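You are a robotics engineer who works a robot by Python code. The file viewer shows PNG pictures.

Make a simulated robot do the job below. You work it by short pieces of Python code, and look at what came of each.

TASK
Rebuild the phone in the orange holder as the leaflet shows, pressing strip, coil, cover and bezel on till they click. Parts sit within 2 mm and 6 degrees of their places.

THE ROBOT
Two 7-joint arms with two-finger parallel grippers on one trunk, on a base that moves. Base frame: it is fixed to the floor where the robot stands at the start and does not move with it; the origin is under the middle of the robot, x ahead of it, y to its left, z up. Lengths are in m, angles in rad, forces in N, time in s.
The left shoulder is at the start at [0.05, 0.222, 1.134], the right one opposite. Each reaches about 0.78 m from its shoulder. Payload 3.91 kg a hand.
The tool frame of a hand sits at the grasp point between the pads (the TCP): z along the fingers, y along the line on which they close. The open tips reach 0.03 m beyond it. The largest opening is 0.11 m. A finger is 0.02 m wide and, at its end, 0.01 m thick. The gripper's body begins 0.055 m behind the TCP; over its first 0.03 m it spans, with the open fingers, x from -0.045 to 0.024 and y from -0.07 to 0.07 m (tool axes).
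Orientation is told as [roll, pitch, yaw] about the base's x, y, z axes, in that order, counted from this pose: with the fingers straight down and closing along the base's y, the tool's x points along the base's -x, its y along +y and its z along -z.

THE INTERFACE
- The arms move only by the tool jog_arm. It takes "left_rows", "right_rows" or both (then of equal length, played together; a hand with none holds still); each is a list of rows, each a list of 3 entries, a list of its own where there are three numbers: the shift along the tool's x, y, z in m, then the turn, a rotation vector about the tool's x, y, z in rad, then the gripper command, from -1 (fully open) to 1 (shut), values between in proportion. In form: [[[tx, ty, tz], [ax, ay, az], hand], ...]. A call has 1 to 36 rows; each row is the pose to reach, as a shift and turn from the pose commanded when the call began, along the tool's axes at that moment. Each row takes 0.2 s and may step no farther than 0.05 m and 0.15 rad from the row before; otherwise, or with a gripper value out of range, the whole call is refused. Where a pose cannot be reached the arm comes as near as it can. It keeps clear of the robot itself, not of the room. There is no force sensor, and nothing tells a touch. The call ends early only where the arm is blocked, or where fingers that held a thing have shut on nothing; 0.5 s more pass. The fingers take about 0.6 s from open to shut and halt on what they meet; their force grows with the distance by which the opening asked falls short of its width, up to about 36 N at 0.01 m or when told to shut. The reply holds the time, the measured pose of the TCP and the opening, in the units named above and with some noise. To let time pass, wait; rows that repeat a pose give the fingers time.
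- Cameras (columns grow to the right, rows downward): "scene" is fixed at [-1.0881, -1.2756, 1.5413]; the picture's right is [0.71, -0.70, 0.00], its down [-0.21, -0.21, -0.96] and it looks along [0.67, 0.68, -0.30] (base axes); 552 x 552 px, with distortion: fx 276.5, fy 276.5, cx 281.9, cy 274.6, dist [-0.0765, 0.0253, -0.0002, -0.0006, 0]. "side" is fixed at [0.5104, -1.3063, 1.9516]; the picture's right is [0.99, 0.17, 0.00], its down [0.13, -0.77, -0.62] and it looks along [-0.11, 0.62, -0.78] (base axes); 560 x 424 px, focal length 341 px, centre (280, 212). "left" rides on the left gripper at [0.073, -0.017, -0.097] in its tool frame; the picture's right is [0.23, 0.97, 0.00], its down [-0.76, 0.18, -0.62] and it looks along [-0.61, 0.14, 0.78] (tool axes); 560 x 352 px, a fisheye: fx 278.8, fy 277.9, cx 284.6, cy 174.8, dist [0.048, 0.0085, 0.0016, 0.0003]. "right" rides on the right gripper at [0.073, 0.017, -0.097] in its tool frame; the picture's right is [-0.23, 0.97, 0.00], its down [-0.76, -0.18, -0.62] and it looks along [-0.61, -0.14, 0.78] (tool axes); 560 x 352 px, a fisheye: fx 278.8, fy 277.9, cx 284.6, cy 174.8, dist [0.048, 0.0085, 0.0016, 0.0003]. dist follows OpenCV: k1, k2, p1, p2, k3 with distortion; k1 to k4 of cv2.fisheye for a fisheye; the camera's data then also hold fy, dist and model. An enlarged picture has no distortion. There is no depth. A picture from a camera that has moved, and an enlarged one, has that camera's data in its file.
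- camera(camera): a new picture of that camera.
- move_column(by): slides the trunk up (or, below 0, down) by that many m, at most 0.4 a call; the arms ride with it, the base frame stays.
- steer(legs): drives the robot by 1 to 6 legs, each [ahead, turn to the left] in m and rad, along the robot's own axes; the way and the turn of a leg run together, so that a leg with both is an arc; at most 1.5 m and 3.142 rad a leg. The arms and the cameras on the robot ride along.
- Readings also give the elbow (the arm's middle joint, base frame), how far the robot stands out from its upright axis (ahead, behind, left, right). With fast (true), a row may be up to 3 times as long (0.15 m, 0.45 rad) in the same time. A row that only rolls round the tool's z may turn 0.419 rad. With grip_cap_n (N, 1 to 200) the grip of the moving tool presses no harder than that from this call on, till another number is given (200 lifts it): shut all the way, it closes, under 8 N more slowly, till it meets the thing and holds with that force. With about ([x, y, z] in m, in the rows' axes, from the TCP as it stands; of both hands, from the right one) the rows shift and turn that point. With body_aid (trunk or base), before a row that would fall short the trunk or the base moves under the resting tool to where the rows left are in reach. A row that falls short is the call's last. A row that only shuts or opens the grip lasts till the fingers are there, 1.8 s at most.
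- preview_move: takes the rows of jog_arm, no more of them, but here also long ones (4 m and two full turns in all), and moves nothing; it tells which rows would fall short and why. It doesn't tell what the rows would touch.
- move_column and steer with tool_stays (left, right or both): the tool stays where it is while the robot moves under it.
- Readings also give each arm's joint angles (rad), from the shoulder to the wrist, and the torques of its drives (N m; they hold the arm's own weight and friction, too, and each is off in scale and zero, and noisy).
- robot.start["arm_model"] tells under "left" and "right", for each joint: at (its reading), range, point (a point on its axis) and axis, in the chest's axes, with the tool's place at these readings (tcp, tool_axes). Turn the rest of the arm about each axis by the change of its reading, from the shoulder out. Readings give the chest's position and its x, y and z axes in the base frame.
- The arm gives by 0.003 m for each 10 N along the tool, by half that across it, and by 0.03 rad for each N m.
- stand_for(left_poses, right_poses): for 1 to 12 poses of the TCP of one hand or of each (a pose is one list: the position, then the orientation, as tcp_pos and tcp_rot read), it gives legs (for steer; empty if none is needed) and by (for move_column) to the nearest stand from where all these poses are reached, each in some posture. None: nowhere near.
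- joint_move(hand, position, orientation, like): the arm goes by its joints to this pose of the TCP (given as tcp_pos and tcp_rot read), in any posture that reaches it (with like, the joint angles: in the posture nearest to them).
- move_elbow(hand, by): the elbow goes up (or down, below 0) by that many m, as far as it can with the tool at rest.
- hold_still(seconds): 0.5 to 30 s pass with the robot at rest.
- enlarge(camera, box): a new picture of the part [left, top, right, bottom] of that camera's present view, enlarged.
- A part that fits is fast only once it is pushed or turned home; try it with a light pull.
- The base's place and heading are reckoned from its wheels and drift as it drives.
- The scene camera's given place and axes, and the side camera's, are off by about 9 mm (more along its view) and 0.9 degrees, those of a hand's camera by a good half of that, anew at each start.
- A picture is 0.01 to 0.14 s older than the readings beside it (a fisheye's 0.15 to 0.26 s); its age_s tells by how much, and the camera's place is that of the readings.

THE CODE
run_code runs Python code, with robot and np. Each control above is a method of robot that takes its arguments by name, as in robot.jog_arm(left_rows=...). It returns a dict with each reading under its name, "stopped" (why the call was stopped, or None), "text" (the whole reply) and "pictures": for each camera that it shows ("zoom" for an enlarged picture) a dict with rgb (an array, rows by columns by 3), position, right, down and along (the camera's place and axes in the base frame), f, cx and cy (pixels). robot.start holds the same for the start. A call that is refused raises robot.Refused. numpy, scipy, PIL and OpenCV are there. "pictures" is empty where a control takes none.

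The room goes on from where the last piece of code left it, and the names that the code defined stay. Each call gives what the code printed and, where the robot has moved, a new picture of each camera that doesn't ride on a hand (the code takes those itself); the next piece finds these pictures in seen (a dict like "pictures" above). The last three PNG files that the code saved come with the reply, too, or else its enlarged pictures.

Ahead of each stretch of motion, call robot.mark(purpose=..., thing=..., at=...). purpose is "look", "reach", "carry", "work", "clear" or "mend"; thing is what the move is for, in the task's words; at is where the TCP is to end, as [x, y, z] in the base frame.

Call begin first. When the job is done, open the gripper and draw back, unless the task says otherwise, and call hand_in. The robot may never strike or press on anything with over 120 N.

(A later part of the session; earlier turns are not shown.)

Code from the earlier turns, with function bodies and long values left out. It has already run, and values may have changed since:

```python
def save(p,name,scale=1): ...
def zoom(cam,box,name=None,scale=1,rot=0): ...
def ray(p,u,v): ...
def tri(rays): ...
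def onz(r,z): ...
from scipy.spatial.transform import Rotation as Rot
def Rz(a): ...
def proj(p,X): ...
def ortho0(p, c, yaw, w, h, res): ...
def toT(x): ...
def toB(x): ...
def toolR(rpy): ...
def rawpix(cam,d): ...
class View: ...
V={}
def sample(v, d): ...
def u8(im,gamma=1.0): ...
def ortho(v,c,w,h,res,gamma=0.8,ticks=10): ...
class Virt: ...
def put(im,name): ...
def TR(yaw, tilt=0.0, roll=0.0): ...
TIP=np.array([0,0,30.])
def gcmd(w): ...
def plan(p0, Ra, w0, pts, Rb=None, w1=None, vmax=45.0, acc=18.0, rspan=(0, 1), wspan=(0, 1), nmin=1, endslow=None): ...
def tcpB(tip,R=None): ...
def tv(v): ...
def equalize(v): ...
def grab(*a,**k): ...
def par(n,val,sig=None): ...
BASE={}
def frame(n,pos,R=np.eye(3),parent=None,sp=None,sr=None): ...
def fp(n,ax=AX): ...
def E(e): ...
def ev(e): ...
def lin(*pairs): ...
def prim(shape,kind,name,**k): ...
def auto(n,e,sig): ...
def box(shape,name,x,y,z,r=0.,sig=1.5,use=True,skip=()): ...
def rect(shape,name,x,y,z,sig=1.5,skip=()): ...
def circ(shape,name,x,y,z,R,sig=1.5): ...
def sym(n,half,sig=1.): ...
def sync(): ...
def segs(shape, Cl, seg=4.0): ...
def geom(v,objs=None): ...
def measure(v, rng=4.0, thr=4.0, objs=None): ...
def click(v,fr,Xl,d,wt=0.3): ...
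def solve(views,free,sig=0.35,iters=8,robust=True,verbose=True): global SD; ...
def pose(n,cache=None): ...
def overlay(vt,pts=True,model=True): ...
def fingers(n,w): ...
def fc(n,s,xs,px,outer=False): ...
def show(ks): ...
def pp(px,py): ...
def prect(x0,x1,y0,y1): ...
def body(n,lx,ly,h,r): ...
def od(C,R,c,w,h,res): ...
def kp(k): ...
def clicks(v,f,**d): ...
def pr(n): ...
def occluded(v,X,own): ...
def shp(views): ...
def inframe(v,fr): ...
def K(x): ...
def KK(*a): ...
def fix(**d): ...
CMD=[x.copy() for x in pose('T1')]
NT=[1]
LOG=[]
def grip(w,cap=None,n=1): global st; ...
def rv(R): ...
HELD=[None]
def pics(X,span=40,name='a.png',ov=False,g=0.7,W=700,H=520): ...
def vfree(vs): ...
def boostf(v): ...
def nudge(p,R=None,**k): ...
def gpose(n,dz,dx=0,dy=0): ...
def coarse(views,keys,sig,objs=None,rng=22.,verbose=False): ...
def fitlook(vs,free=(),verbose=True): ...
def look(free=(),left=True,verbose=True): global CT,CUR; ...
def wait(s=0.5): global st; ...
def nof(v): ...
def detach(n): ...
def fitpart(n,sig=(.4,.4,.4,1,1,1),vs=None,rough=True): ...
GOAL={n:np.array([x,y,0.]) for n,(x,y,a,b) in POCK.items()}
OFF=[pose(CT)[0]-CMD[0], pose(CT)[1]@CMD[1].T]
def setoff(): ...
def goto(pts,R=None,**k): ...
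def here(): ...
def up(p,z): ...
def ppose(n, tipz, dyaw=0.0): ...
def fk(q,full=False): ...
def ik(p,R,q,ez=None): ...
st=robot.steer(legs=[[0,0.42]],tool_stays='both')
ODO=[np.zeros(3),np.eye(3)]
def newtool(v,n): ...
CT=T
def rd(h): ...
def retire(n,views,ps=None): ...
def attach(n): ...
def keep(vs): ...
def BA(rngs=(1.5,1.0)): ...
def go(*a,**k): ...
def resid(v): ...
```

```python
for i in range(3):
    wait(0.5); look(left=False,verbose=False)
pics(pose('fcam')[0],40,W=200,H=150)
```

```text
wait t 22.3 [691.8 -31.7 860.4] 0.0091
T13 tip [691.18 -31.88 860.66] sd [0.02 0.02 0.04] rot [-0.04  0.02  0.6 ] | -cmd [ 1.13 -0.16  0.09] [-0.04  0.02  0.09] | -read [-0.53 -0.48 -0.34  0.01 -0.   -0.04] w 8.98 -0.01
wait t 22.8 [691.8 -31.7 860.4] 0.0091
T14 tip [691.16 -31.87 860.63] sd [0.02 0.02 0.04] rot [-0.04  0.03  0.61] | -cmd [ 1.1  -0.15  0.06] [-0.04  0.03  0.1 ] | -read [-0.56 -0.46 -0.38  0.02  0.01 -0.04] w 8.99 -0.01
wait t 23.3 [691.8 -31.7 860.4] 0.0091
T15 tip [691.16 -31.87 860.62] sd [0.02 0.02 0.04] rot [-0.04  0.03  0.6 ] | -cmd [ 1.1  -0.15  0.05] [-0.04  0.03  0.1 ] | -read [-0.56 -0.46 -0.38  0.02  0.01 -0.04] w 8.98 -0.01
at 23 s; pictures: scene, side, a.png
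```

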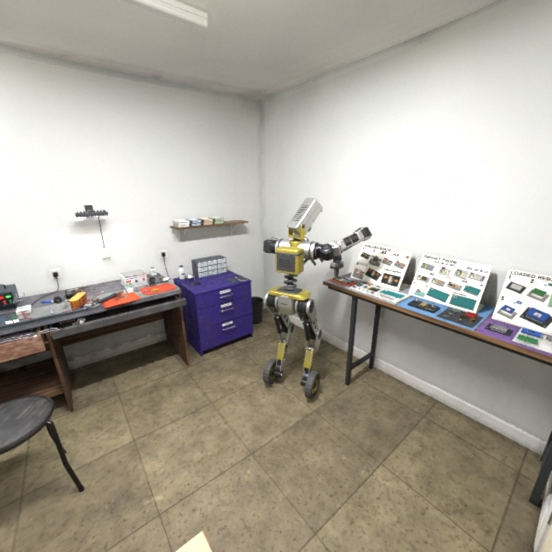

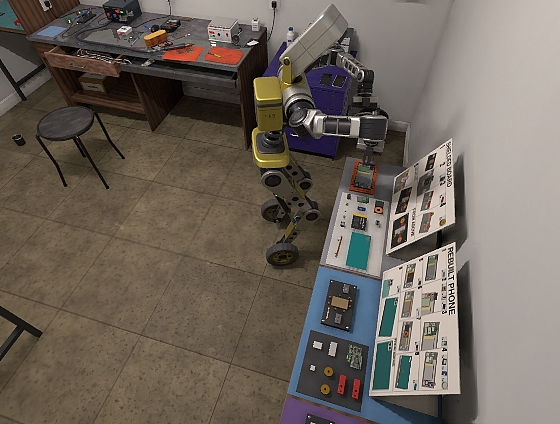

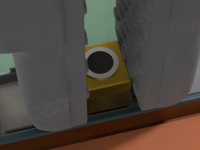

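```python
RG=Rz(np.radians(-38.1))
c8=[x for x in LOG if x[0]=='T8'][0][1]
tcp=c8+RG@np.array([-0.9,-0.4,-2.45])-CMD[1]@TIP
Rn=Rot.from_rotvec(np.radians([-0.5,0,0])).as_matrix()@CMD[1]
go([tcp+Rn@TIP],Rn,hold=3)
look(); fitpart('fcam'); pics(pose('fcam')[0],40,W=400,H=300)
def table(n=20):
    ref=[x for x in LOG if x[0]=='T11'][0]
    for x in LOG[-n:]:
        print(x[0],'cmd',(RG.T@(x[1]-x[2]@TIP-(ref[1]-ref[2]@TIP))).round(2),rv(x[2]@ref[2].T).round(2),'act',(RG.T@(x[3]-x[4]@TIP-(ref[3]-ref[4]@TIP))).round(2),rv(x[4]@ref[4].T).round(2))
table()
```

```text
rows 4 t 24.2 stopped None read [692.  -31.3 860.2] w 0.0091 chest z 1.1326
R16:87/0.30 L16:295/0.11
T16 tip [690.93 -30.67 860.24] sd [0.02 0.02 0.03] rot [-0.45  0.24  0.63] | -cmd [ 0.92  0.48 -0.57] [0.05 0.23 0.12] | -read [-0.81 -0.38 -0.36  0.    0.03 -0.05] w 8.99 -0.01
fcam [(10, 0.07), (7, 0.09)] sd [0.08 0.1  0.08 1.19 0.68 1.57]
  in hand [-1.14  0.16  1.8 ] rot(world axes) [-0.05 -0.33 -0.72]
  from goal [-0.05  0.21  3.69] rot [-0.56 -0.05 -0.59]
T2 cmd [ 146.7  -248.88   -5.97] [ 0.    0.   -0.45] act [ 147.84 -247.83   -5.53] [ 0.22  0.28 -0.74]
T3 cmd [ 145.32 -251.03   -6.22] [-0.19 -0.28 -0.08] act [ 146.9  -248.54   -6.32] [ 0.02  0.05 -0.7 ]
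T4 cmd [ 145.32 -251.03   -6.22] [-0.19 -0.28 -0.08] act [ 145.6  -250.26   -6.33] [-0.1  -0.13 -0.7 ]
T5 cmd [ 145.32 -251.03   -6.22] [-0.19 -0.28 -0.08] act [ 145.49 -250.46   -6.01] [-0.05 -0.18 -0.21]
T6 cmd [ 0.15 -0.9   2.37] [-0.15 -0.13  0.04] act [ 48.44 -74.47  35.66] [-0.12 -0.21 -0.25]
T8 cmd [0.57 0.75 2.6 ] [0. 0. 0.] act [ 0.14 -0.02  2.18] [-0.05 -0.   -0.03]
T9 cmd [0.64 0.5  0.24] [0. 0. 0.] act [ 1.04  0.01 -0.04] [ 0.01  0.03 -0.01]
T10 cmd [-0.13  0.22  0.15] [0. 0. 0.] act [0.03 0.11 0.07] [ 0.01  0.02 -0.03]
T11 cmd [0. 0. 0.] [0. 0. 0.] act [0. 0. 0.] [0. 0. 0.]
T12 cmd [ 0.22 -0.28 -0.1 ] [0. 0. 0.] act [ 1.1  -1.13 -0.11] [-0.02  0.01 -0.02]
T13 cmd [ 0.22 -0.28 -0.1 ] [0. 0. 0.] act [ 1.01 -0.98 -0.04] [-0.05 -0.01 -0.01]
T14 cmd [ 0.22 -0.28 -0.1 ] [0. 0. 0.] act [ 0.99 -0.98 -0.07] [-0.04  0.    0.  ]
T15 cmd [ 0.22 -0.28 -0.1 ] [0. 0. 0.] act [ 0.99 -0.98 -0.07] [-0.04  0.01 -0.  ]
T16 cmd [-0.33  0.35  0.15] [-0.5 -0.   0. ] act [ 0.02  0.05 -0.45] [-0.46  0.2   0.02]
at 24 s; pictures: scene, side, a.png
```

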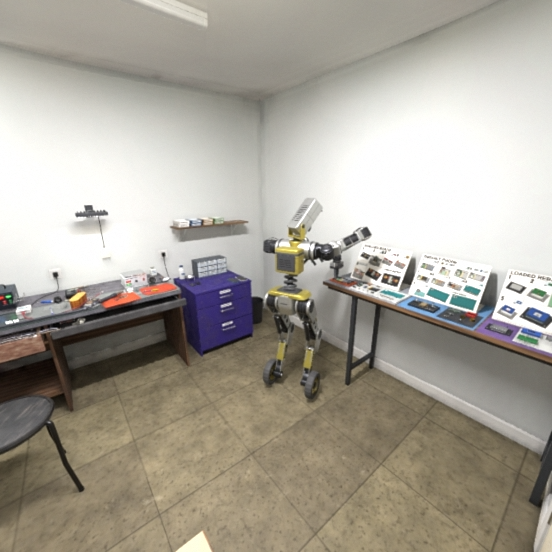

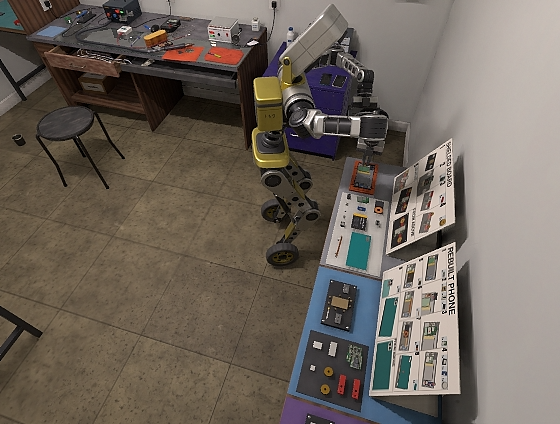

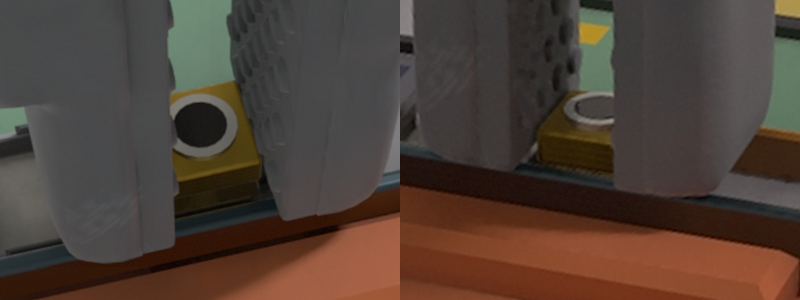

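```python
def release(n,w,span=45):
    robot.mark(purpose='clear',thing=NAMES[n],at=tcpB(pose(CT)[0],pose(CT)[1]))
    grip(w,n=2)
    tp,Rp=pose('phone'); frame(n,tp+Rp@GOAL[n],Rp,sp=1,sr=[3,3,3 if n!='motor' else .01]); HELD[0]=None
    look(free=(n,)); fitpart(n,(.5,.5,.5,2,2,2)); pics(pose(n)[0]+[0,0,2],span,ov=True)
NAMES=dict(fcam='front camera',ear='earpiece',rcam='rear camera',main='main board',spk='speaker',blue='charging board',motor='vibration motor',bat='battery',strip='strip',coil='coil',cover='cover',bezel='bezel')
release('fcam',15); table(2)
```

```text
grip t 25.0 None 0.0148
R17:87/0.30 L17:316/0.09
T17 tip [690.88 -30.56 860.32] sd [0.02 0.02 0.03] rot [-0.43  0.25  0.62] | -cmd [ 0.87  0.6  -0.5 ] [0.07 0.25 0.12] | -read [-0.85 -0.37 -0.33  0.02  0.05 -0.05] w 14.87 0.0
fcam [(16, 0.06), (15, 0.2)] sd [0.05 0.06 0.05 0.54 0.64 0.74]
  from goal [ 0.01 -0.02 -0.25] rot [-0.28  0.37  0.86]
T16 cmd [-0.33  0.35  0.15] [-0.5 -0.   0. ] act [ 0.02  0.05 -0.45] [-0.46  0.2   0.02]
T17 cmd [-0.33  0.35  0.15] [-0.5 -0.   0. ] act [-0.08  0.11 -0.38] [-0.44  0.22  0.02]
at 25 s; pictures: scene, side, a.png
```

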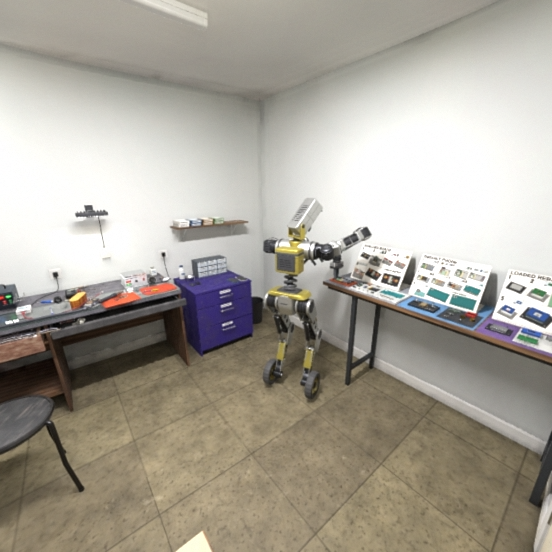

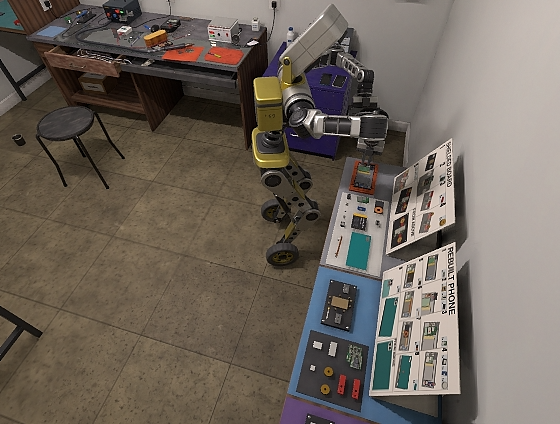

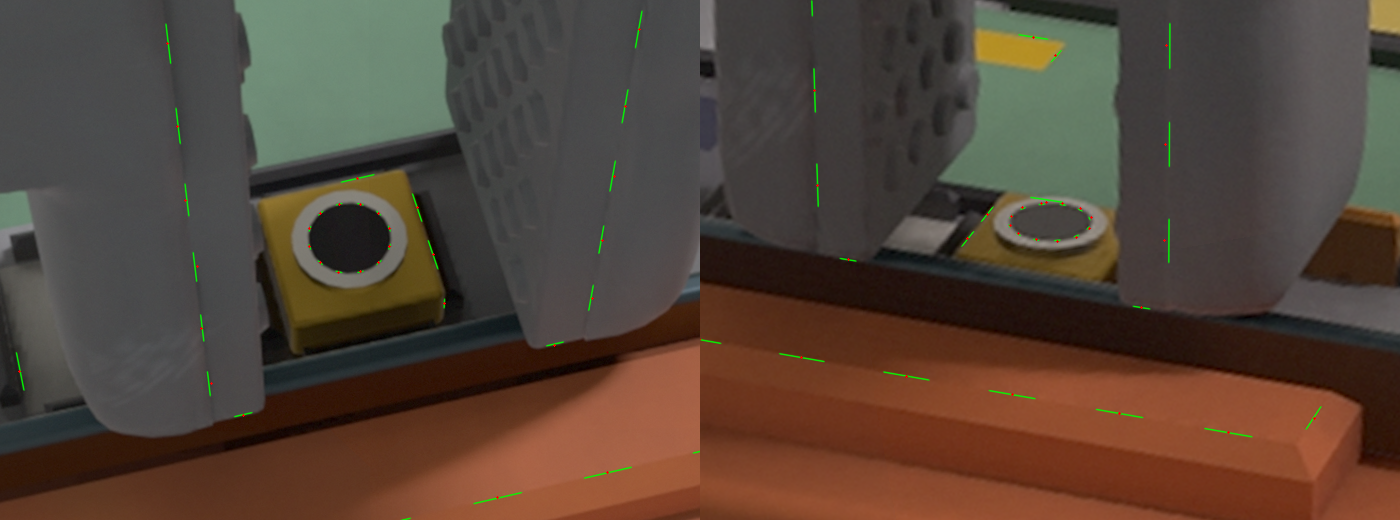

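```python
OFF[0]=np.array([0.9,0.4,-0.1]); OFF[1]=Rz(np.radians(0.1))
def reach(n,dz,w,dy=0,zc=890,**k):
    p,R=gpose(n,dz,dy=dy)
    robot.mark(purpose='reach',thing=NAMES[n],at=tcpB(p))
    goto([up(here(),zc),up(p,zc),p],R,w=w,wspan=(.1,.7),rspan=(.1,.8),hold=3,**k)
    look(); global GP; GP=(p,R)
    t0,R0_=pose(n); frame(n,t0,R0_,sp=.5,sr=[.15,.15,1 if n!='motor' else .01]); fitpart(n,rough=False)
    print('part moved',(pose(n)[0]-t0).round(2),'| tip - wanted',(pose(CT)[0]-p).round(2),rv(pose(CT)[1]@R.T).round(2), st['right_joint angles'])
reach('ear',1.7,23); pics(pose('ear')[0]+[0,0,3],45,W=600,H=400)
```

```text
rows 13 t 27.9 stopped None read [ 650.3 -280.4  852.2] w 0.0224 chest z 1.1311
R18:200/0.22 L18:505/0.11
T18 tip [ 648.85 -279.86  852.94] sd [0.01 0.01 0.02] rot [-0.    0.07  0.34] | -cmd [-1.65  2.73 -1.73] [-0.    0.07  0.07] | -read [-1.52  0.23 -0.42  0.05 -0.03 -0.09] w 22.39 -0.0
ear [(14, 0.06), (16, 0.08)] sd [0.03 0.05 0.08 0.14 0.15 0.35]
  world [ 651.38 -282.16  852.9 ] [ 0.01 -0.02  0.5 ]
part moved [-0.03  0.03  0.03] | tip - wanted [-2.55  2.33 -1.63] [-0.    0.07 -0.03] [-0.876, 0.965, 0.883, 2.356, -1.897, 1.773, -0.883]
at 28 s; pictures: scene, side, a.png
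```

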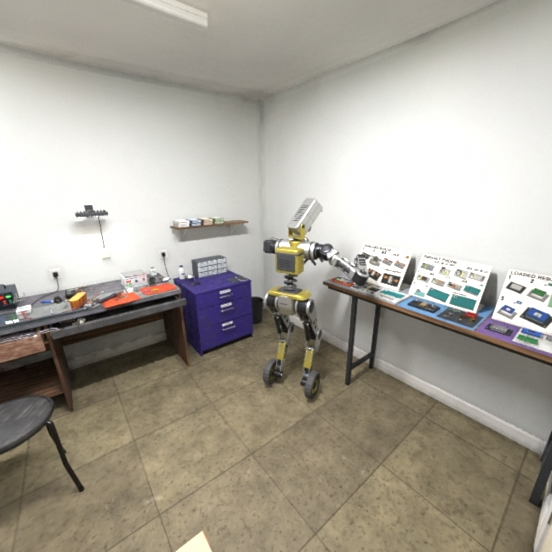

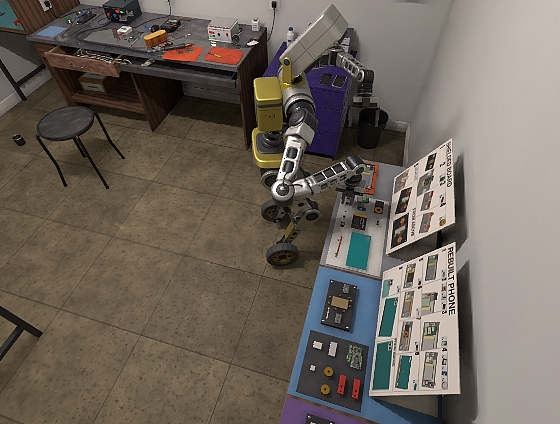

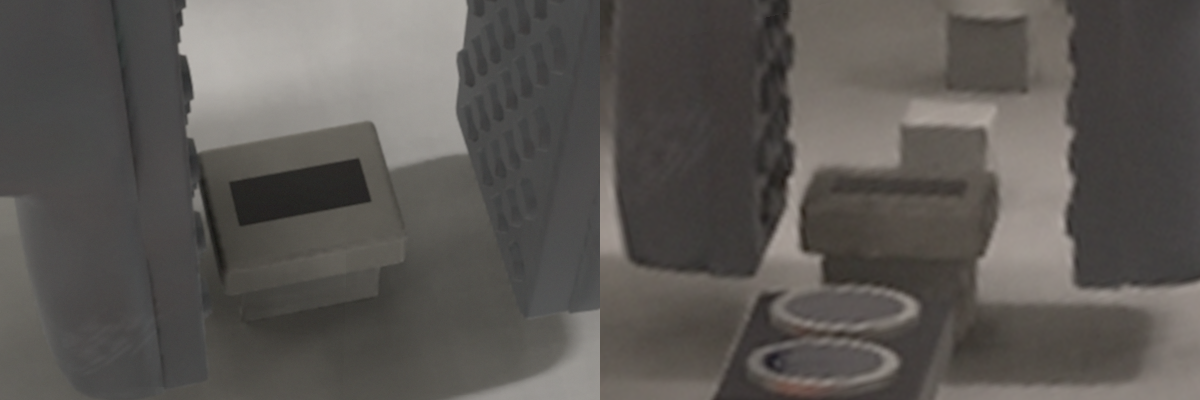

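```python
print(st['text'])
print(robot.preview_move(right_rows=plan(CMD[0],CMD[1],0,[up(CMD[0],890),[707,-32,890],[707,-32,862]],CMD[1]))['text'])
put(np.zeros((8,8,3),np.uint8),'a.png')
```

```text
t: 27.9
left_tcp_pos: [0.6464, 0.0491, 0.9816]
left_tcp_rot: [0.0, -0.698, -1.427]
left_grip_width: 0.1098
left_joint angles: [1.396, 0.546, -1.384, 1.946, 1.71, -1.058, -0.382]
left_joint torques: [13.63, 0.07, 8.19, 2.28, 0.23, 0.8, 0.01]
left_elbow: [0.4794, 0.4135, 1.0891]
right_tcp_pos: [0.6088, -0.3569, 0.8823]
right_tcp_rot: [-0.003, -0.001, -1.69]
right_grip_width: 0.0224
right_joint angles: [-0.876, 0.965, 0.883, 2.356, -1.897, 1.773, -0.883]
right_joint torques: [0.47, 6.38, 3.31, 2.76, 0.02, -0.03, -0.01]
right_elbow: [0.3596, -0.492, 1.0227]
right joints allow a turn about the tool's z of: [3.84, -2.094]
trunk travel left (down, up): [-0.374, 0.108]
robot x, y, heading: [0.2836, -0.0216, 0.291]
stands out: [0.444, 0.293, 0.421, 0.542]
chest position: [0.2833, -0.0186, 1.1311]
chest axes: [[0.9589, 0.2838, 0.0], [-0.2838, 0.9589, 0.0], [0.0, 0.0, 1.0]]
every row is in reach
at 28 s; pictures: scene, side, a.png
```

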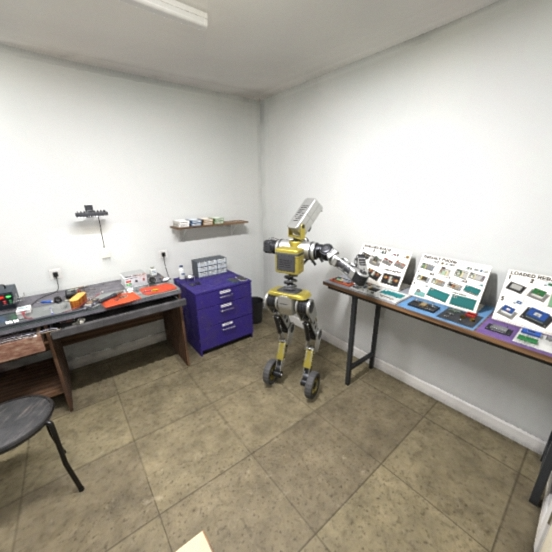

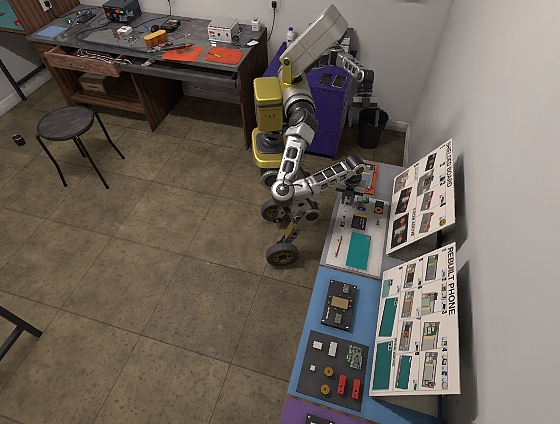

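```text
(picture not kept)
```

```python
def snap(p,rot=False,zmode='round',hold=3,dry=False,pen=0.05):
    t,Ra=pose(CT); d=np.asarray(p,float)-t; best=None
    tilt=RG.T@rv(Ra@TR(-90).T) if rot else np.zeros(3)
    rr=(-2,-1,0,1,2) if rot else (0,)
    for a in rr:
        for b in rr:
            if (a or b) and np.hypot(tilt[0]+.5*a,tilt[1]+.5*b)>1.2: continue
            w=RG@np.radians([.5*a,.5*b,0]); s=np.cross(w,[0,0,-31.])
            g=RG.T@(d-s); n=np.round(g)
            if zmode=='ceil': n[2]=np.ceil(g[2])
            e=RG@n+s-d; c=np.abs(e[:2]).max()+pen*(abs(a)+abs(b))+(0.08 if a or b else 0)
            if best is None or c<best[0]: best=(c,n,w,e,(a,b))
    _,n,w,e,ab=best; print('snap',n,ab,'expect err',e.round(2))
    if dry: return
    Rn=Rot.from_rotvec(w).as_matrix()@CMD[1]
    go([CMD[0]-CMD[1]@TIP+RG@n+Rn@TIP],Rn,hold=hold)
def closeon(n,cap=5,span=40):
    grip(0,cap=cap)
    look(free=(n,)); attach(n); fitpart(n); pics(pose(n)[0]+[0,0,2],span,W=600,H=400)
snap(GP[0],hold=0); closeon('ear'); table(2); print(st['chest position'])
```

```text
snap [ 3. -0.  2.] (0, 0) expect err [-0.19  0.48  0.37]
rows 2 t 28.6 stopped None read [ 651.6 -282.   855.1] w 0.0224 chest z 1.1311
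grip t 29.3 None 0.0135
R19:189/0.18 L19:474/0.11
T19 tip [ 651.73 -283.34  855.83] sd [0.01 0.01 0.03] rot [-0.01  0.01  0.33] | -cmd [-1.14  1.11 -0.83] [-0.01  0.01  0.06] | -read [ 0.   -1.17 -0.11  0.07 -0.05 -0.05] w 13.48 0.01
ear [(9, 0.08), (10, 0.18)] sd [0.07 0.17 0.1  1.29 0.59 0.83]
  in hand [1.27 0.28 2.74] rot(world axes) [-0.27  0.03  0.25]
  world [ 652.   -282.06  853.09] [-0.28  0.04  0.58]
T18 cmd [ 123.89 -222.1    -6.  ] [ 0.    0.   -0.23] act [ 120.74 -222.24   -7.76] [-0.01  0.04 -0.26]
T19 cmd [ 126.89 -222.1    -4.  ] [ 0.    0.   -0.23] act [ 125.12 -223.22   -4.86] [-0.02 -0.02 -0.27]
[0.2832, -0.0186, 1.1311]
at 29 s; pictures: scene, side, a.png
```

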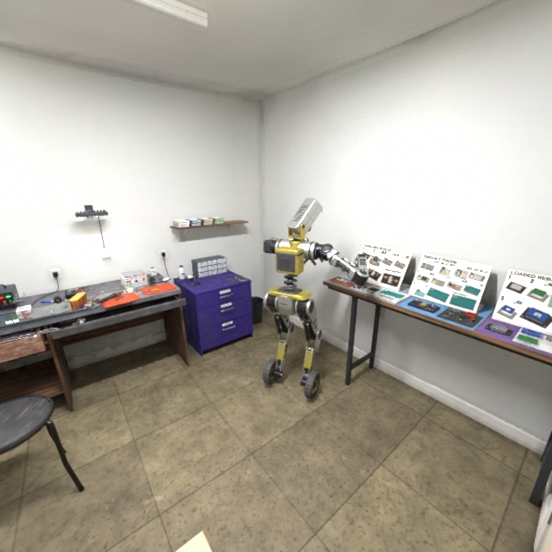

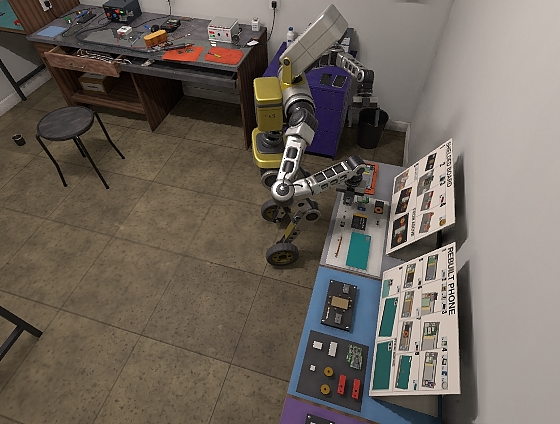

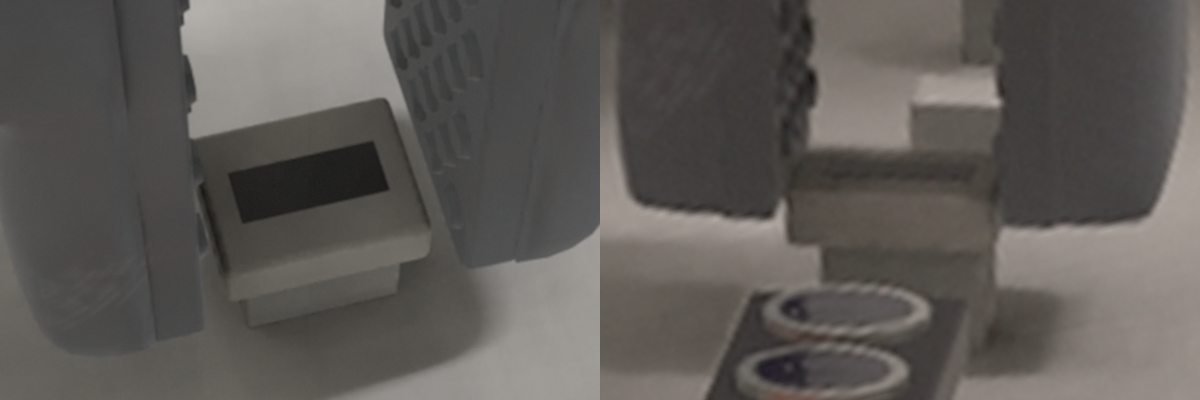

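```python
OFFP=np.array([0.9,0.4,-0.1])
def carry(n,tipz=8.5,zc=888,off=None,span=45,**k):
    p,R=ppose(n,tipz)
    robot.mark(purpose='carry',thing=NAMES[n],at=tcpB(ppose(n,tipz-2.7)[0]))
    off=OFFP if off is None else np.array(off)
    c0=np.array(st['chest position'])
    go([up(CMD[0],zc),up(p-off,zc),p-off],OFF[1].T@R,hold=4,rspan=(.1,.8),**k)
    print('chest moved',toT(np.array(st['chest position'])-c0).round(1),st['right_joint angles'])
    look(); fitpart(n); pics(pose(n)[0],span,W=600,H=400)
carry('ear',8.0); table(1)
```

```text
rows 14 t 32.2 stopped None read [705.9 -31.5 862.7] w 0.0135 chest z 1.1328
chest moved [0.7 0.4 1.7] [-1.016, 2.354, 0.71, 2.126, -1.447, 1.005, -0.03]
R20:78/0.29 L20:338/0.13
T20 tip [704.06 -32.22 862.55] sd [0.02 0.02 0.03] rot [-0.03  0.04  0.3 ] | -cmd [-0.93  1.85 -0.32] [-0.03  0.04 -0.1 ] | -read [-0.92 -1.44 -0.15  0.02  0.03 -0.11] w 13.57 -0.01
ear [(9, 0.1), (7, 0.08)] sd [0.07 0.08 0.09 1.34 0.59 0.87]
  in hand [0.97 0.15 2.67] rot(world axes) [-0.55 -0.74  0.22]
  from goal [-1.94  1.17  5.1 ] rot [-0.64 -0.66  0.02]
T20 cmd [13.42  7.09  2.21] [ 0.   0.  -0.1] act [11.37  6.7   1.86] [-0.04  0.01 -0.3 ]
at 32 s; pictures: scene, side, a.png
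```

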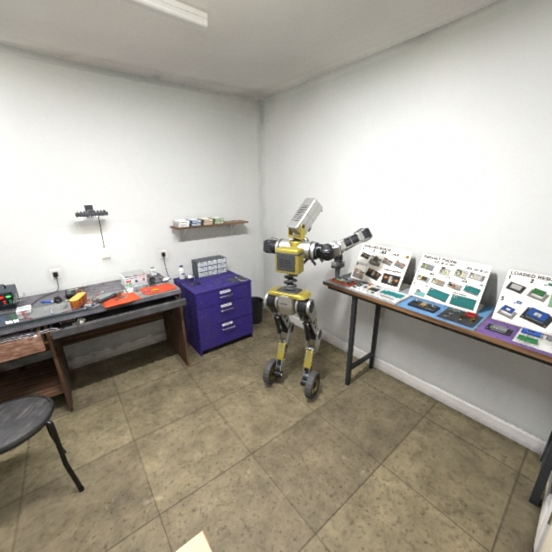

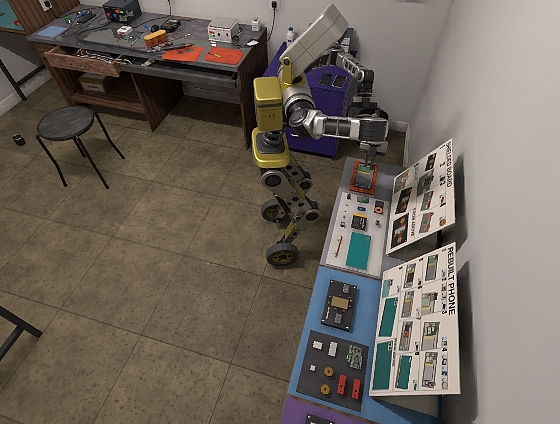

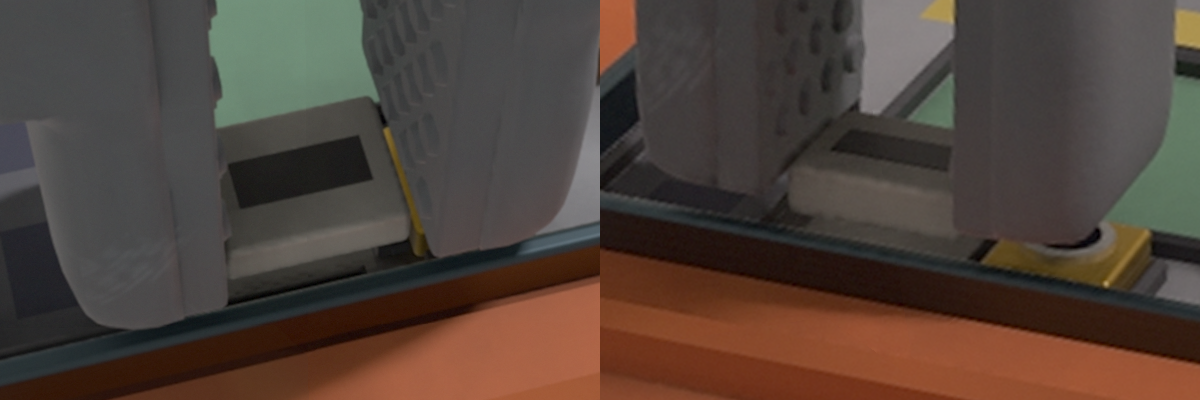

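```python
def lefts(n=6):
    for k in range(NT[0]-n+1,NT[0]+1):
        if 'VL%d'%k in BASE:
            t,R=pose('VL%d'%k); print(k,(t-pose('VL11')[0]).round(2),rv(R@pose('VL11')[1].T).round(3))
lefts(); print(st['text'])
for k in range(16,21): print(V['R%d'%k].C0.round(2),(V['R%d'%k].C-V['R%d'%k].C0).round(2))
```

```text
16 [-0.06 -0.14  0.06] [ 0.013 -0.011 -0.005]
17 [-0.07 -0.05  0.02] [0.002 0.    0.008]
18 [-0.01 -0.12  0.01] [0.004 0.01  0.012]
19 [ 0.01 -0.17 -0.05] [-0.003  0.02   0.009]
20 [-0.13 -0.06  0.04] [-0.002  0.004  0.014]
t: 32.2
left_tcp_pos: [0.6464, 0.0491, 0.9815]
left_tcp_rot: [0.0, -0.698, -1.427]
left_grip_width: 0.1098
left_joint angles: [1.395, 0.546, -1.386, 1.946, 1.709, -1.056, -0.382]
left_joint torques: [13.55, 0.21, 8.15, 2.57, 0.19, 0.85, 0.01]
left_elbow: [0.4794, 0.4135, 1.0891]
right_tcp_pos: [0.6954, -0.117, 0.8928]
right_tcp_rot: [-0.001, -0.001, -1.69]
right_grip_width: 0.0135
right_joint angles: [-1.016, 2.354, 0.71, 2.126, -1.447, 1.005, -0.03]
right_joint torques: [14.23, 1.68, 3.46, -0.72, 0.0, 0.01, -0.03]
right_elbow: [0.6382, -0.3539, 1.2371]
right joints allow a turn about the tool's z of: [2.967, -2.967]
trunk travel left (down, up): [-0.374, 0.108]
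robot x, y, heading: [0.2836, -0.0216, 0.291]
stands out: [0.444, 0.293, 0.421, 0.496]
chest position: [0.2839, -0.0183, 1.1328]
chest axes: [[0.9589, 0.2838, 0.0], [-0.2838, 0.9589, 0.0], [0.0, 0.0, 1.0]]
[707.96  44.49 987.72] [ 1.14 -2.96 -8.17]
[707.95  44.59 987.82] [ 1.14 -2.99 -8.18]
[ 666.94 -206.82  981.72] [ 0.09 -1.87 -8.86]
[ 668.47 -209.35  983.92] [ 1.32 -2.81 -8.15]
[720.47  42.86 989.92] [ 1.76 -3.86 -7.47]
at 32 s; pictures: none, as the robot has not moved
```

```python
def settle(n,tipz=6.0,rot=True,**k):
    p,R=ppose(n,tipz); q=pose(n)[0]; tp,Rp=pose('phone'); g=tp+Rp@GOAL[n]
    snap(up(pose(CT)[0]+g-q,p[2]),rot=rot,hold=4,**k)
    look(); fitpart(n); pics(pose(n)[0],45,W=400,H=300); table(2)
settle('ear',rot=False)
```

```text
snap [ 2.  0. -2.] (0, 0) expect err [-0.38 -0.09 -0.22]
rows 5 t 33.3 stopped None read [708.2 -34.2 860.4] w 0.0135 chest z 1.1328
R21:71/0.28 L21:346/0.12
T21 tip [706.5  -34.22 860.6 ] sd [0.02 0.03 0.04] rot [-0.    0.03  0.3 ] | -cmd [-0.07  1.09 -0.28] [-0.    0.03 -0.1 ] | -read [-0.63 -0.15 -0.25  0.01  0.01 -0.06] w 13.6 -0.01
ear [(9, 0.13), (6, 0.06)] sd [0.07 0.08 0.09 1.35 0.61 0.91]
  in hand [0.93 0.12 2.74] rot(world axes) [-0.55  0.04 -0.12]
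  from goal [ 0.45 -0.89  3.08] rot [-0.61  0.12 -0.32]
T20 cmd [13.42  7.09  2.21] [ 0.   0.  -0.1] act [11.37  6.7   1.86] [-0.04  0.01 -0.3 ]
T21 cmd [15.42  7.09  0.21] [ 0.   0.  -0.1] act [14.52  6.62 -0.09] [-0.01  0.   -0.3 ]
at 33 s; pictures: scene, side, a.png
```

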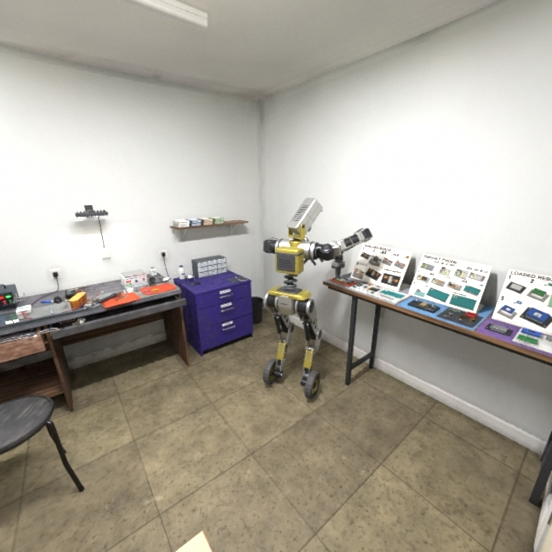

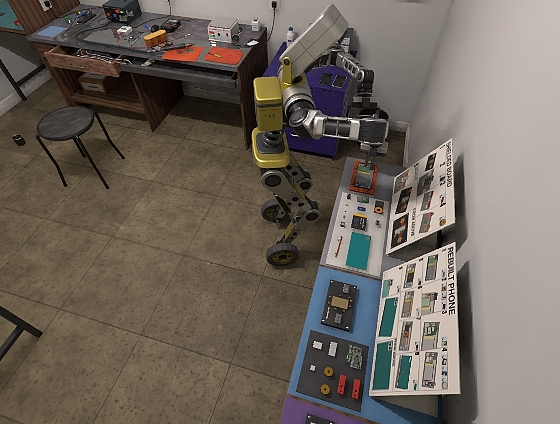

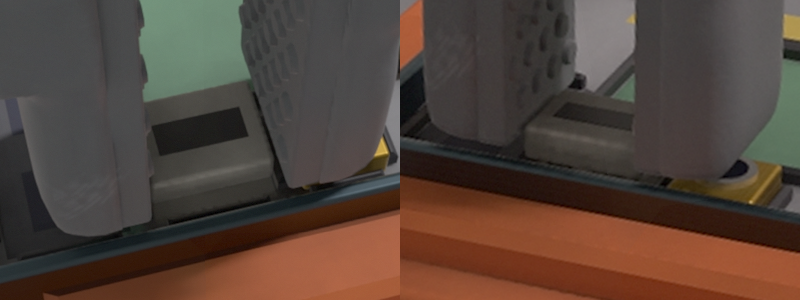

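```python
settle('ear',rot=True)
```

```text
snap [-1.  1.  0.] (-2, 0) expect err [-0.05  0.09 -0.18]
rows 5 t 34.4 stopped None read [706.8 -33.6 860.9] w 0.0135 chest z 1.1328
R22:70/0.24 L22:354/0.11
T22 tip [705.95 -33.86 861.31] sd [0.02 0.02 0.04] rot [-0.84  0.66  0.31] | -cmd [-0.12  0.45  0.43] [-0.05  0.04 -0.09] | -read [-0.84 -0.34 -0.2  -0.04  0.03 -0.  ] w 13.62 0.0
ear [(9, 0.14), (9, 0.09)] sd [0.06 0.07 0.08 1.22 0.57 0.87]
  in hand [1.   0.14 2.63] rot(world axes) [-0.48 -0.14 -0.1 ]
  from goal [-0.1  -0.5   3.89] rot [-1.37  0.57 -0.28]
T21 cmd [15.42  7.09  0.21] [ 0.   0.  -0.1] act [14.52  6.62 -0.09] [-0.01  0.   -0.3 ]
T22 cmd [14.42  8.09  0.21] [-0.79  0.62 -0.1 ] act [13.86  7.11  0.61] [-0.85  0.63 -0.29]
at 34 s; pictures: scene, side, a.png
```

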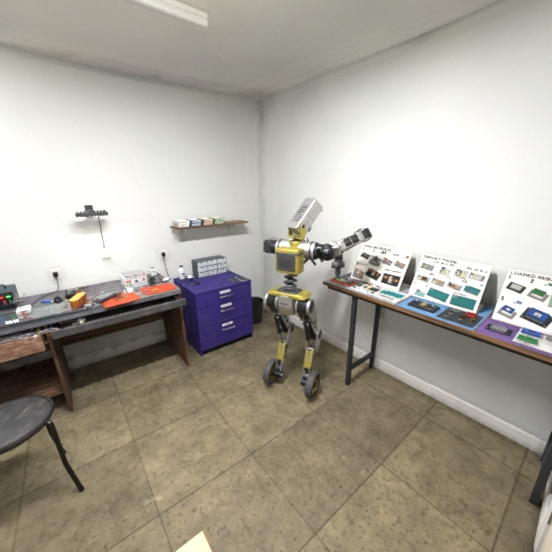

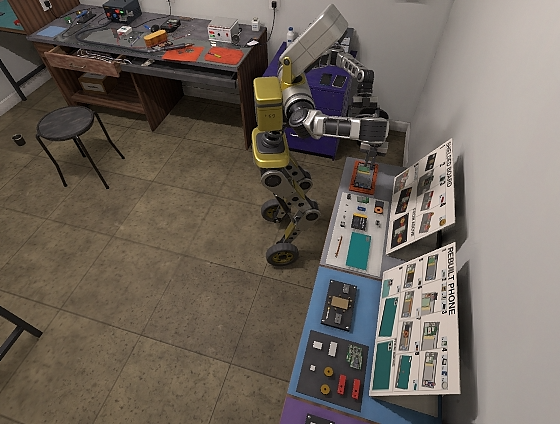

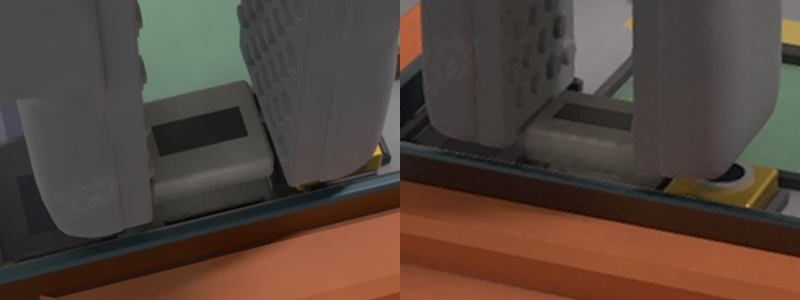

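```python
RB=Rz(np.radians(7.27))
def table(n=20):
    for a,b in zip(LOG[-n-1:-1],LOG[-n:]):
        print(a[0],b[0],'dcmd(base)',(RB.T@(b[1]-b[2]@TIP-(a[1]-a[2]@TIP))).round(2),(RB.T@rv(b[2]@a[2].T)).round(2),'dact',(RB.T@(b[3]-b[4]@TIP-(a[3]-a[4]@TIP))).round(2),(RB.T@rv(b[4]@a[4].T)).round(2))
def step(d,n,hold=4,R=None):
    go([CMD[0]+np.array(d,float)],R,hold=hold)
    look(); fitpart(n); pics(pose(n)[0],45,W=400,H=300); table(1)
step([0.05,0.45,-0.6],'ear')
```

```text
rows 5 t 35.5 stopped None read [706.1 -34.4 858.8] w 0.0135 chest z 1.1328
R23:72/0.29 L23:346/0.12
T23 tip [705.92 -33.9  860.4 ] sd [0.02 0.02 0.04] rot [-0.81  0.64  0.31] | -cmd [-0.2  -0.03  0.12] [-0.02  0.02 -0.1 ] | -read [-0.45 -0.34  0.55 -0.02  0.06 -0.  ] w 13.61 -0.0
ear [(9, 0.09), (6, 0.1)] sd [0.07 0.08 0.09 1.38 0.62 0.95]
  in hand [0.97 0.13 2.69] rot(world axes) [-0.54  0.06 -0.13]
  from goal [-0.15 -0.57  2.92] rot [-1.4   0.75 -0.33]
T22 T23 dcmd(base) [ 0.11  0.44 -0.6 ] [0. 0. 0.] dact [-0.05 -0.05 -0.91] [ 0.03 -0.03 -0.  ]
at 36 s; pictures: scene, side, a.png
```

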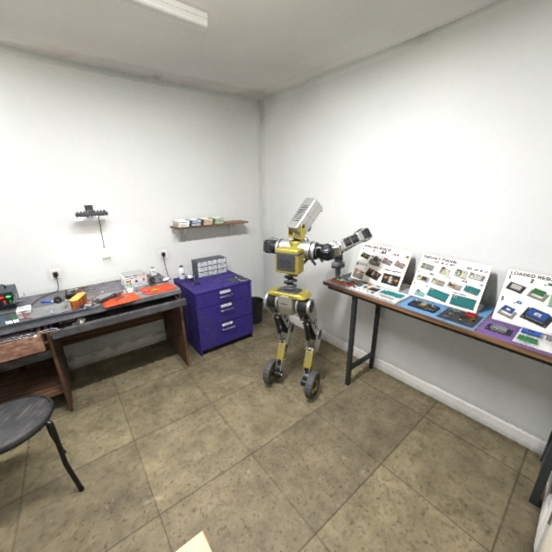

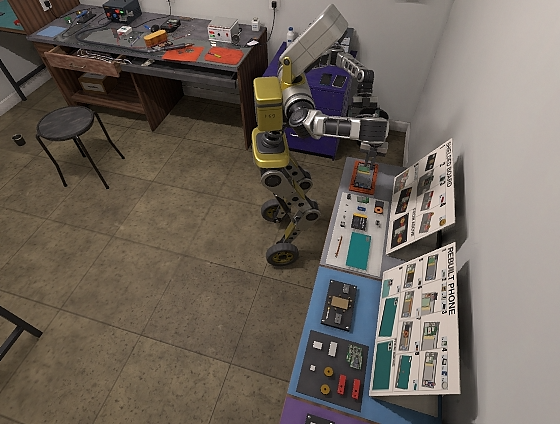

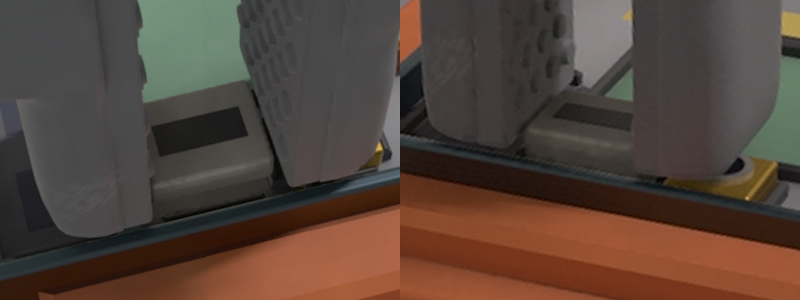

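```python
def aim(n,tipz=6.0,dyaw=0.,tilt=(0,0),k=3):
    p,R=ppose(n,tipz); q=pose(n)[0]; tp,Rp=pose('phone'); g=tp+Rp@GOAL[n]
    want=up(pose(CT)[0]+g-q,p[2]); o=np.mean([x[3]-x[1] for x in LOG[-k:]],0)
    Rn=Rot.from_rotvec(np.radians([tilt[0],tilt[1],dyaw])).as_matrix()@R
    print('want',want.round(2),'off',o.round(2))
    step(want-o-CMD[0],n,R=Rn)
aim('ear',5.9,dyaw=0.15)
```

```text
want [706.07 -33.33 860.68] off [-0.13  0.5   0.09]
rows 5 t 36.6 stopped None read [706.4 -35.  860.3] w 0.0135 chest z 1.1328
R24:74/0.31 L24:343/0.12
T24 tip [705.84 -33.91 861.38] sd [0.02 0.02 0.04] rot [0.03 0.05 0.32] | -cmd [-0.36 -0.08  0.79] [ 0.03  0.05 -0.33] | -read [-0.67  0.91  0.87 -0.03  0.06 -0.05] w 13.61 -0.01
ear [(9, 0.11), (9, 0.06)] sd [0.06 0.07 0.08 1.22 0.57 0.85]
  in hand [1.01 0.16 2.63] rot(world axes) [-0.44 -0.24  0.13]
  from goal [-0.17 -0.49  3.97] rot [-0.47 -0.14 -0.05]
T23 T24 dcmd(base) [-0.29 -0.34  0.31] [ 0.7  -0.71  0.25] dact [-0.44 -0.39  0.98] [ 0.75 -0.68  0.02]
at 37 s; pictures: scene, side, a.png
```

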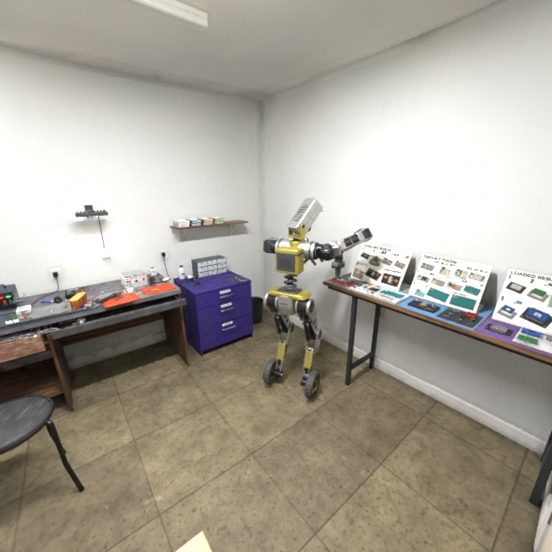

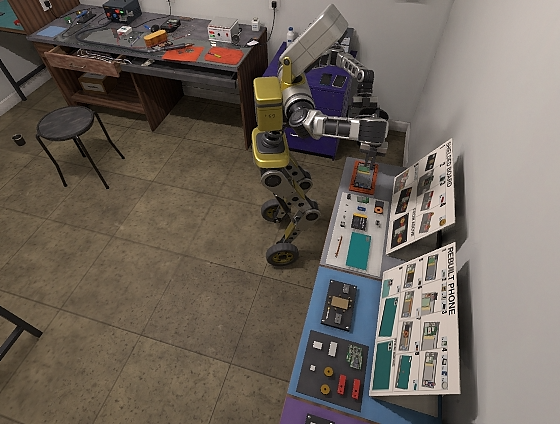

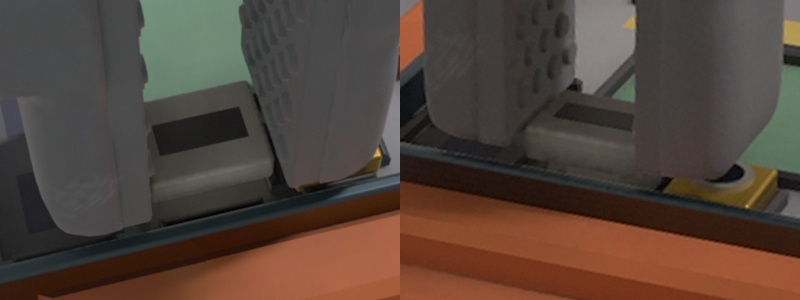

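```python
def table(n=20):
    for a,b in zip(LOG[-n-1:-1],LOG[-n:]):
        print(a[0],b[0],'dcmd(base)',(RB.T@(b[1]-a[1])).round(2),(RB.T@rv(b[2]@a[2].T)).round(2),'dact',(RB.T@(b[3]-a[3])).round(2),(RB.T@rv(b[4]@a[4].T)).round(2),'off',(RB.T@(b[3]-b[1])).round(2))
step(pose(CT)[0]+[.05,.75,-.65]-np.array([-.25,0,.4])-CMD[0],'ear')
table(18)
```

```text
rows 5 t 37.7 stopped None read [707.9 -32.2 860.7] w 0.0135 chest z 1.1328
R25:73/0.29 L25:340/0.13
T25 tip [706.23 -32.06 860.2 ] sd [0.02 0.02 0.04] rot [ 0.01 -0.    0.31] | -cmd [ 0.09  1.09 -0.12] [ 0.01 -0.   -0.34] | -read [-1.49 -0.85 -0.52  0.01  0.04 -0.05] w 13.6 -0.01
ear [(9, 0.53), (5, 0.11)] sd [0.08 0.08 0.09 1.38 0.68 0.97]
  in hand [0.97 0.1  2.68] rot(world axes) [-1.09  0.7   0.26]
  from goal [0.18 1.3  2.74] rot [-1.13  0.74  0.07]
T24 T25 dcmd(base) [ 0.03  0.68 -0.26] [0. 0. 0.] dact [ 0.62  1.78 -1.17] [-0.02 -0.05 -0.01] off [ 0.23  1.07 -0.12]
T6 T8 dcmd(base) [1.41 0.95 0.23] [ 0.17  0.11 -0.04] dact [ 18.96  86.73 -33.48] [0.1  0.2  0.22] off [ 0.2   0.52 -0.39]
T8 T9 dcmd(base) [-0.12 -0.22 -2.36] [0. 0. 0.] dact [ 0.63 -0.59 -2.22] [0.06 0.02 0.02] off [ 0.95  0.15 -0.25]
T9 T10 dcmd(base) [-0.74  0.34 -0.09] [0. 0. 0.] dact [-0.64  0.79  0.11] [ 0.   -0.   -0.02] off [ 1.06  0.6  -0.05]
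T10 T11 dcmd(base) [-0.06 -0.24 -0.15] [0. 0. 0.] dact [-0.08 -0.06 -0.07] [-0.02 -0.02  0.03] off [1.04 0.78 0.03]
T11 T12 dcmd(base) [-0.04 -0.35 -0.1 ] [0. 0. 0.] dact [-0.04 -1.59 -0.11] [-0.02  0.01 -0.02] off [ 1.04 -0.46  0.02]
T12 T13 dcmd(base) [0. 0. 0.] [0. 0. 0.] dact [0.05 0.16 0.07] [-0.03 -0.01  0.01] off [ 1.1  -0.3   0.09]
T13 T14 dcmd(base) [0. 0. 0.] [0. 0. 0.] dact [-0.02  0.01 -0.03] [0.01 0.01 0.01] off [ 1.08 -0.29  0.06]
T14 T15 dcmd(base) [0. 0. 0.] [0. 0. 0.] dact [-0.    0.   -0.01] [-0.    0.   -0.01] off [ 1.08 -0.29  0.05]
T15 T16 dcmd(base) [0.02 0.57 0.25] [-0.5   0.06  0.  ] dact [-0.08  1.21 -0.38] [-0.39  0.25  0.02] off [ 0.98  0.36 -0.57]
T16 T17 dcmd(base) [0. 0. 0.] [0. 0. 0.] dact [-0.03  0.12  0.07] [ 0.02  0.01 -0.01] off [ 0.94  0.48 -0.5 ]
T17 T18 dcmd(base) [ -71.   -244.42   -6.15] [ 0.5  -0.06 -0.23] dact [ -73.24 -241.98   -7.38] [ 0.41 -0.23 -0.28] off [-1.3   2.92 -1.73]
T18 T19 dcmd(base) [ 2.11 -2.13  2.  ] [0. 0. 0.] dact [ 2.41 -3.81  2.89] [-0.01 -0.06 -0.01] off [-0.99  1.24 -0.83]
T19 T20 dcmd(base) [ 83.39 241.76   6.21] [0.   0.   0.13] dact [ 83.7  242.47   6.72] [-0.02  0.04 -0.03] off [-0.68  1.95 -0.32]
T20 T21 dcmd(base) [ 1.41 -1.42 -2.  ] [0. 0. 0.] dact [ 2.16 -2.29 -1.95] [ 0.03 -0.01 -0.01] off [ 0.07  1.09 -0.28]
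T21 T22 dcmd(base) [-0.36  1.05  0.  ] [-0.7   0.71 -0.  ] dact [-0.5   0.42  0.71] [-0.75  0.73  0.01] off [-0.06  0.46  0.43]
T22 T23 dcmd(base) [ 0.11  0.44 -0.6 ] [0. 0. 0.] dact [-0.04 -0.03 -0.91] [ 0.03 -0.03 -0.  ] off [-0.2  -0.01  0.12]
T23 T24 dcmd(base) [0.08 0.02 0.31] [ 0.7  -0.71  0.25] dact [-0.08  0.    0.98] [ 0.75 -0.68  0.02] off [-0.36 -0.03  0.79]
T24 T25 dcmd(base) [ 0.03  0.68 -0.26] [0. 0. 0.] dact [ 0.62  1.78 -1.17] [-0.02 -0.05 -0.01] off [ 0.23  1.07 -0.12]
at 38 s; pictures: scene, side, a.png
```

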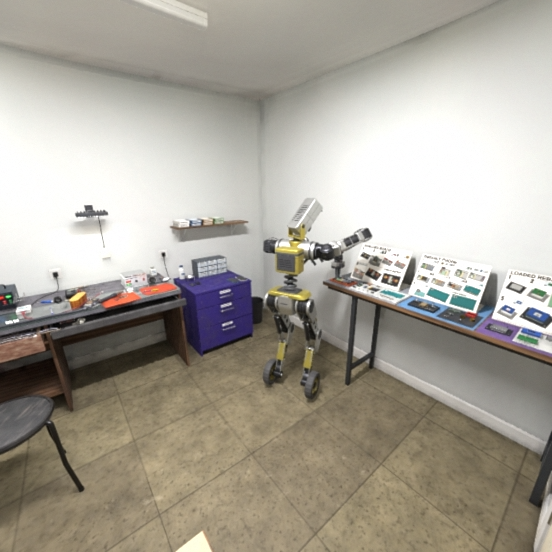

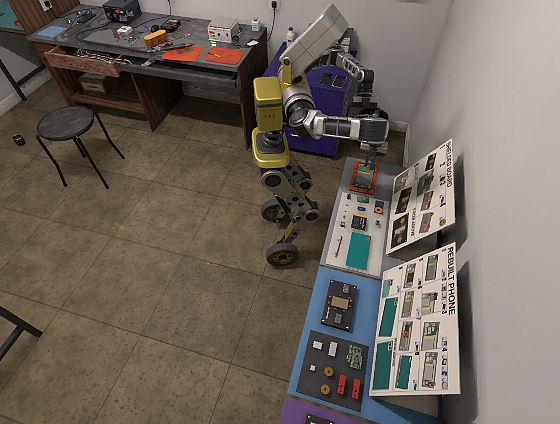

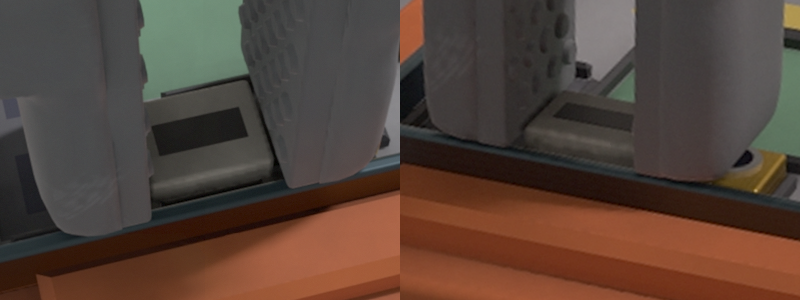

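```python
tp,Rp=pose('phone')
v=V['R16']
w=inframe(v,'phone'); print(w.C)
put(ortho(w,[25,52,0],30,22,0.03,gamma=.6,ticks=1),'a.png')
a=Virt(V['L18'],tp+Rp@np.array([22,20,1]),18,700,500,.6).im
b=Virt(V['L18'],tp+Rp@np.array([16,56,1]),18,700,500,.6).im
put(np.hstack([a,b]),'b.png')
```

```text
[ 12.6885 141.5201 124.7014]
at 38 s; pictures: a.png, b.png
```

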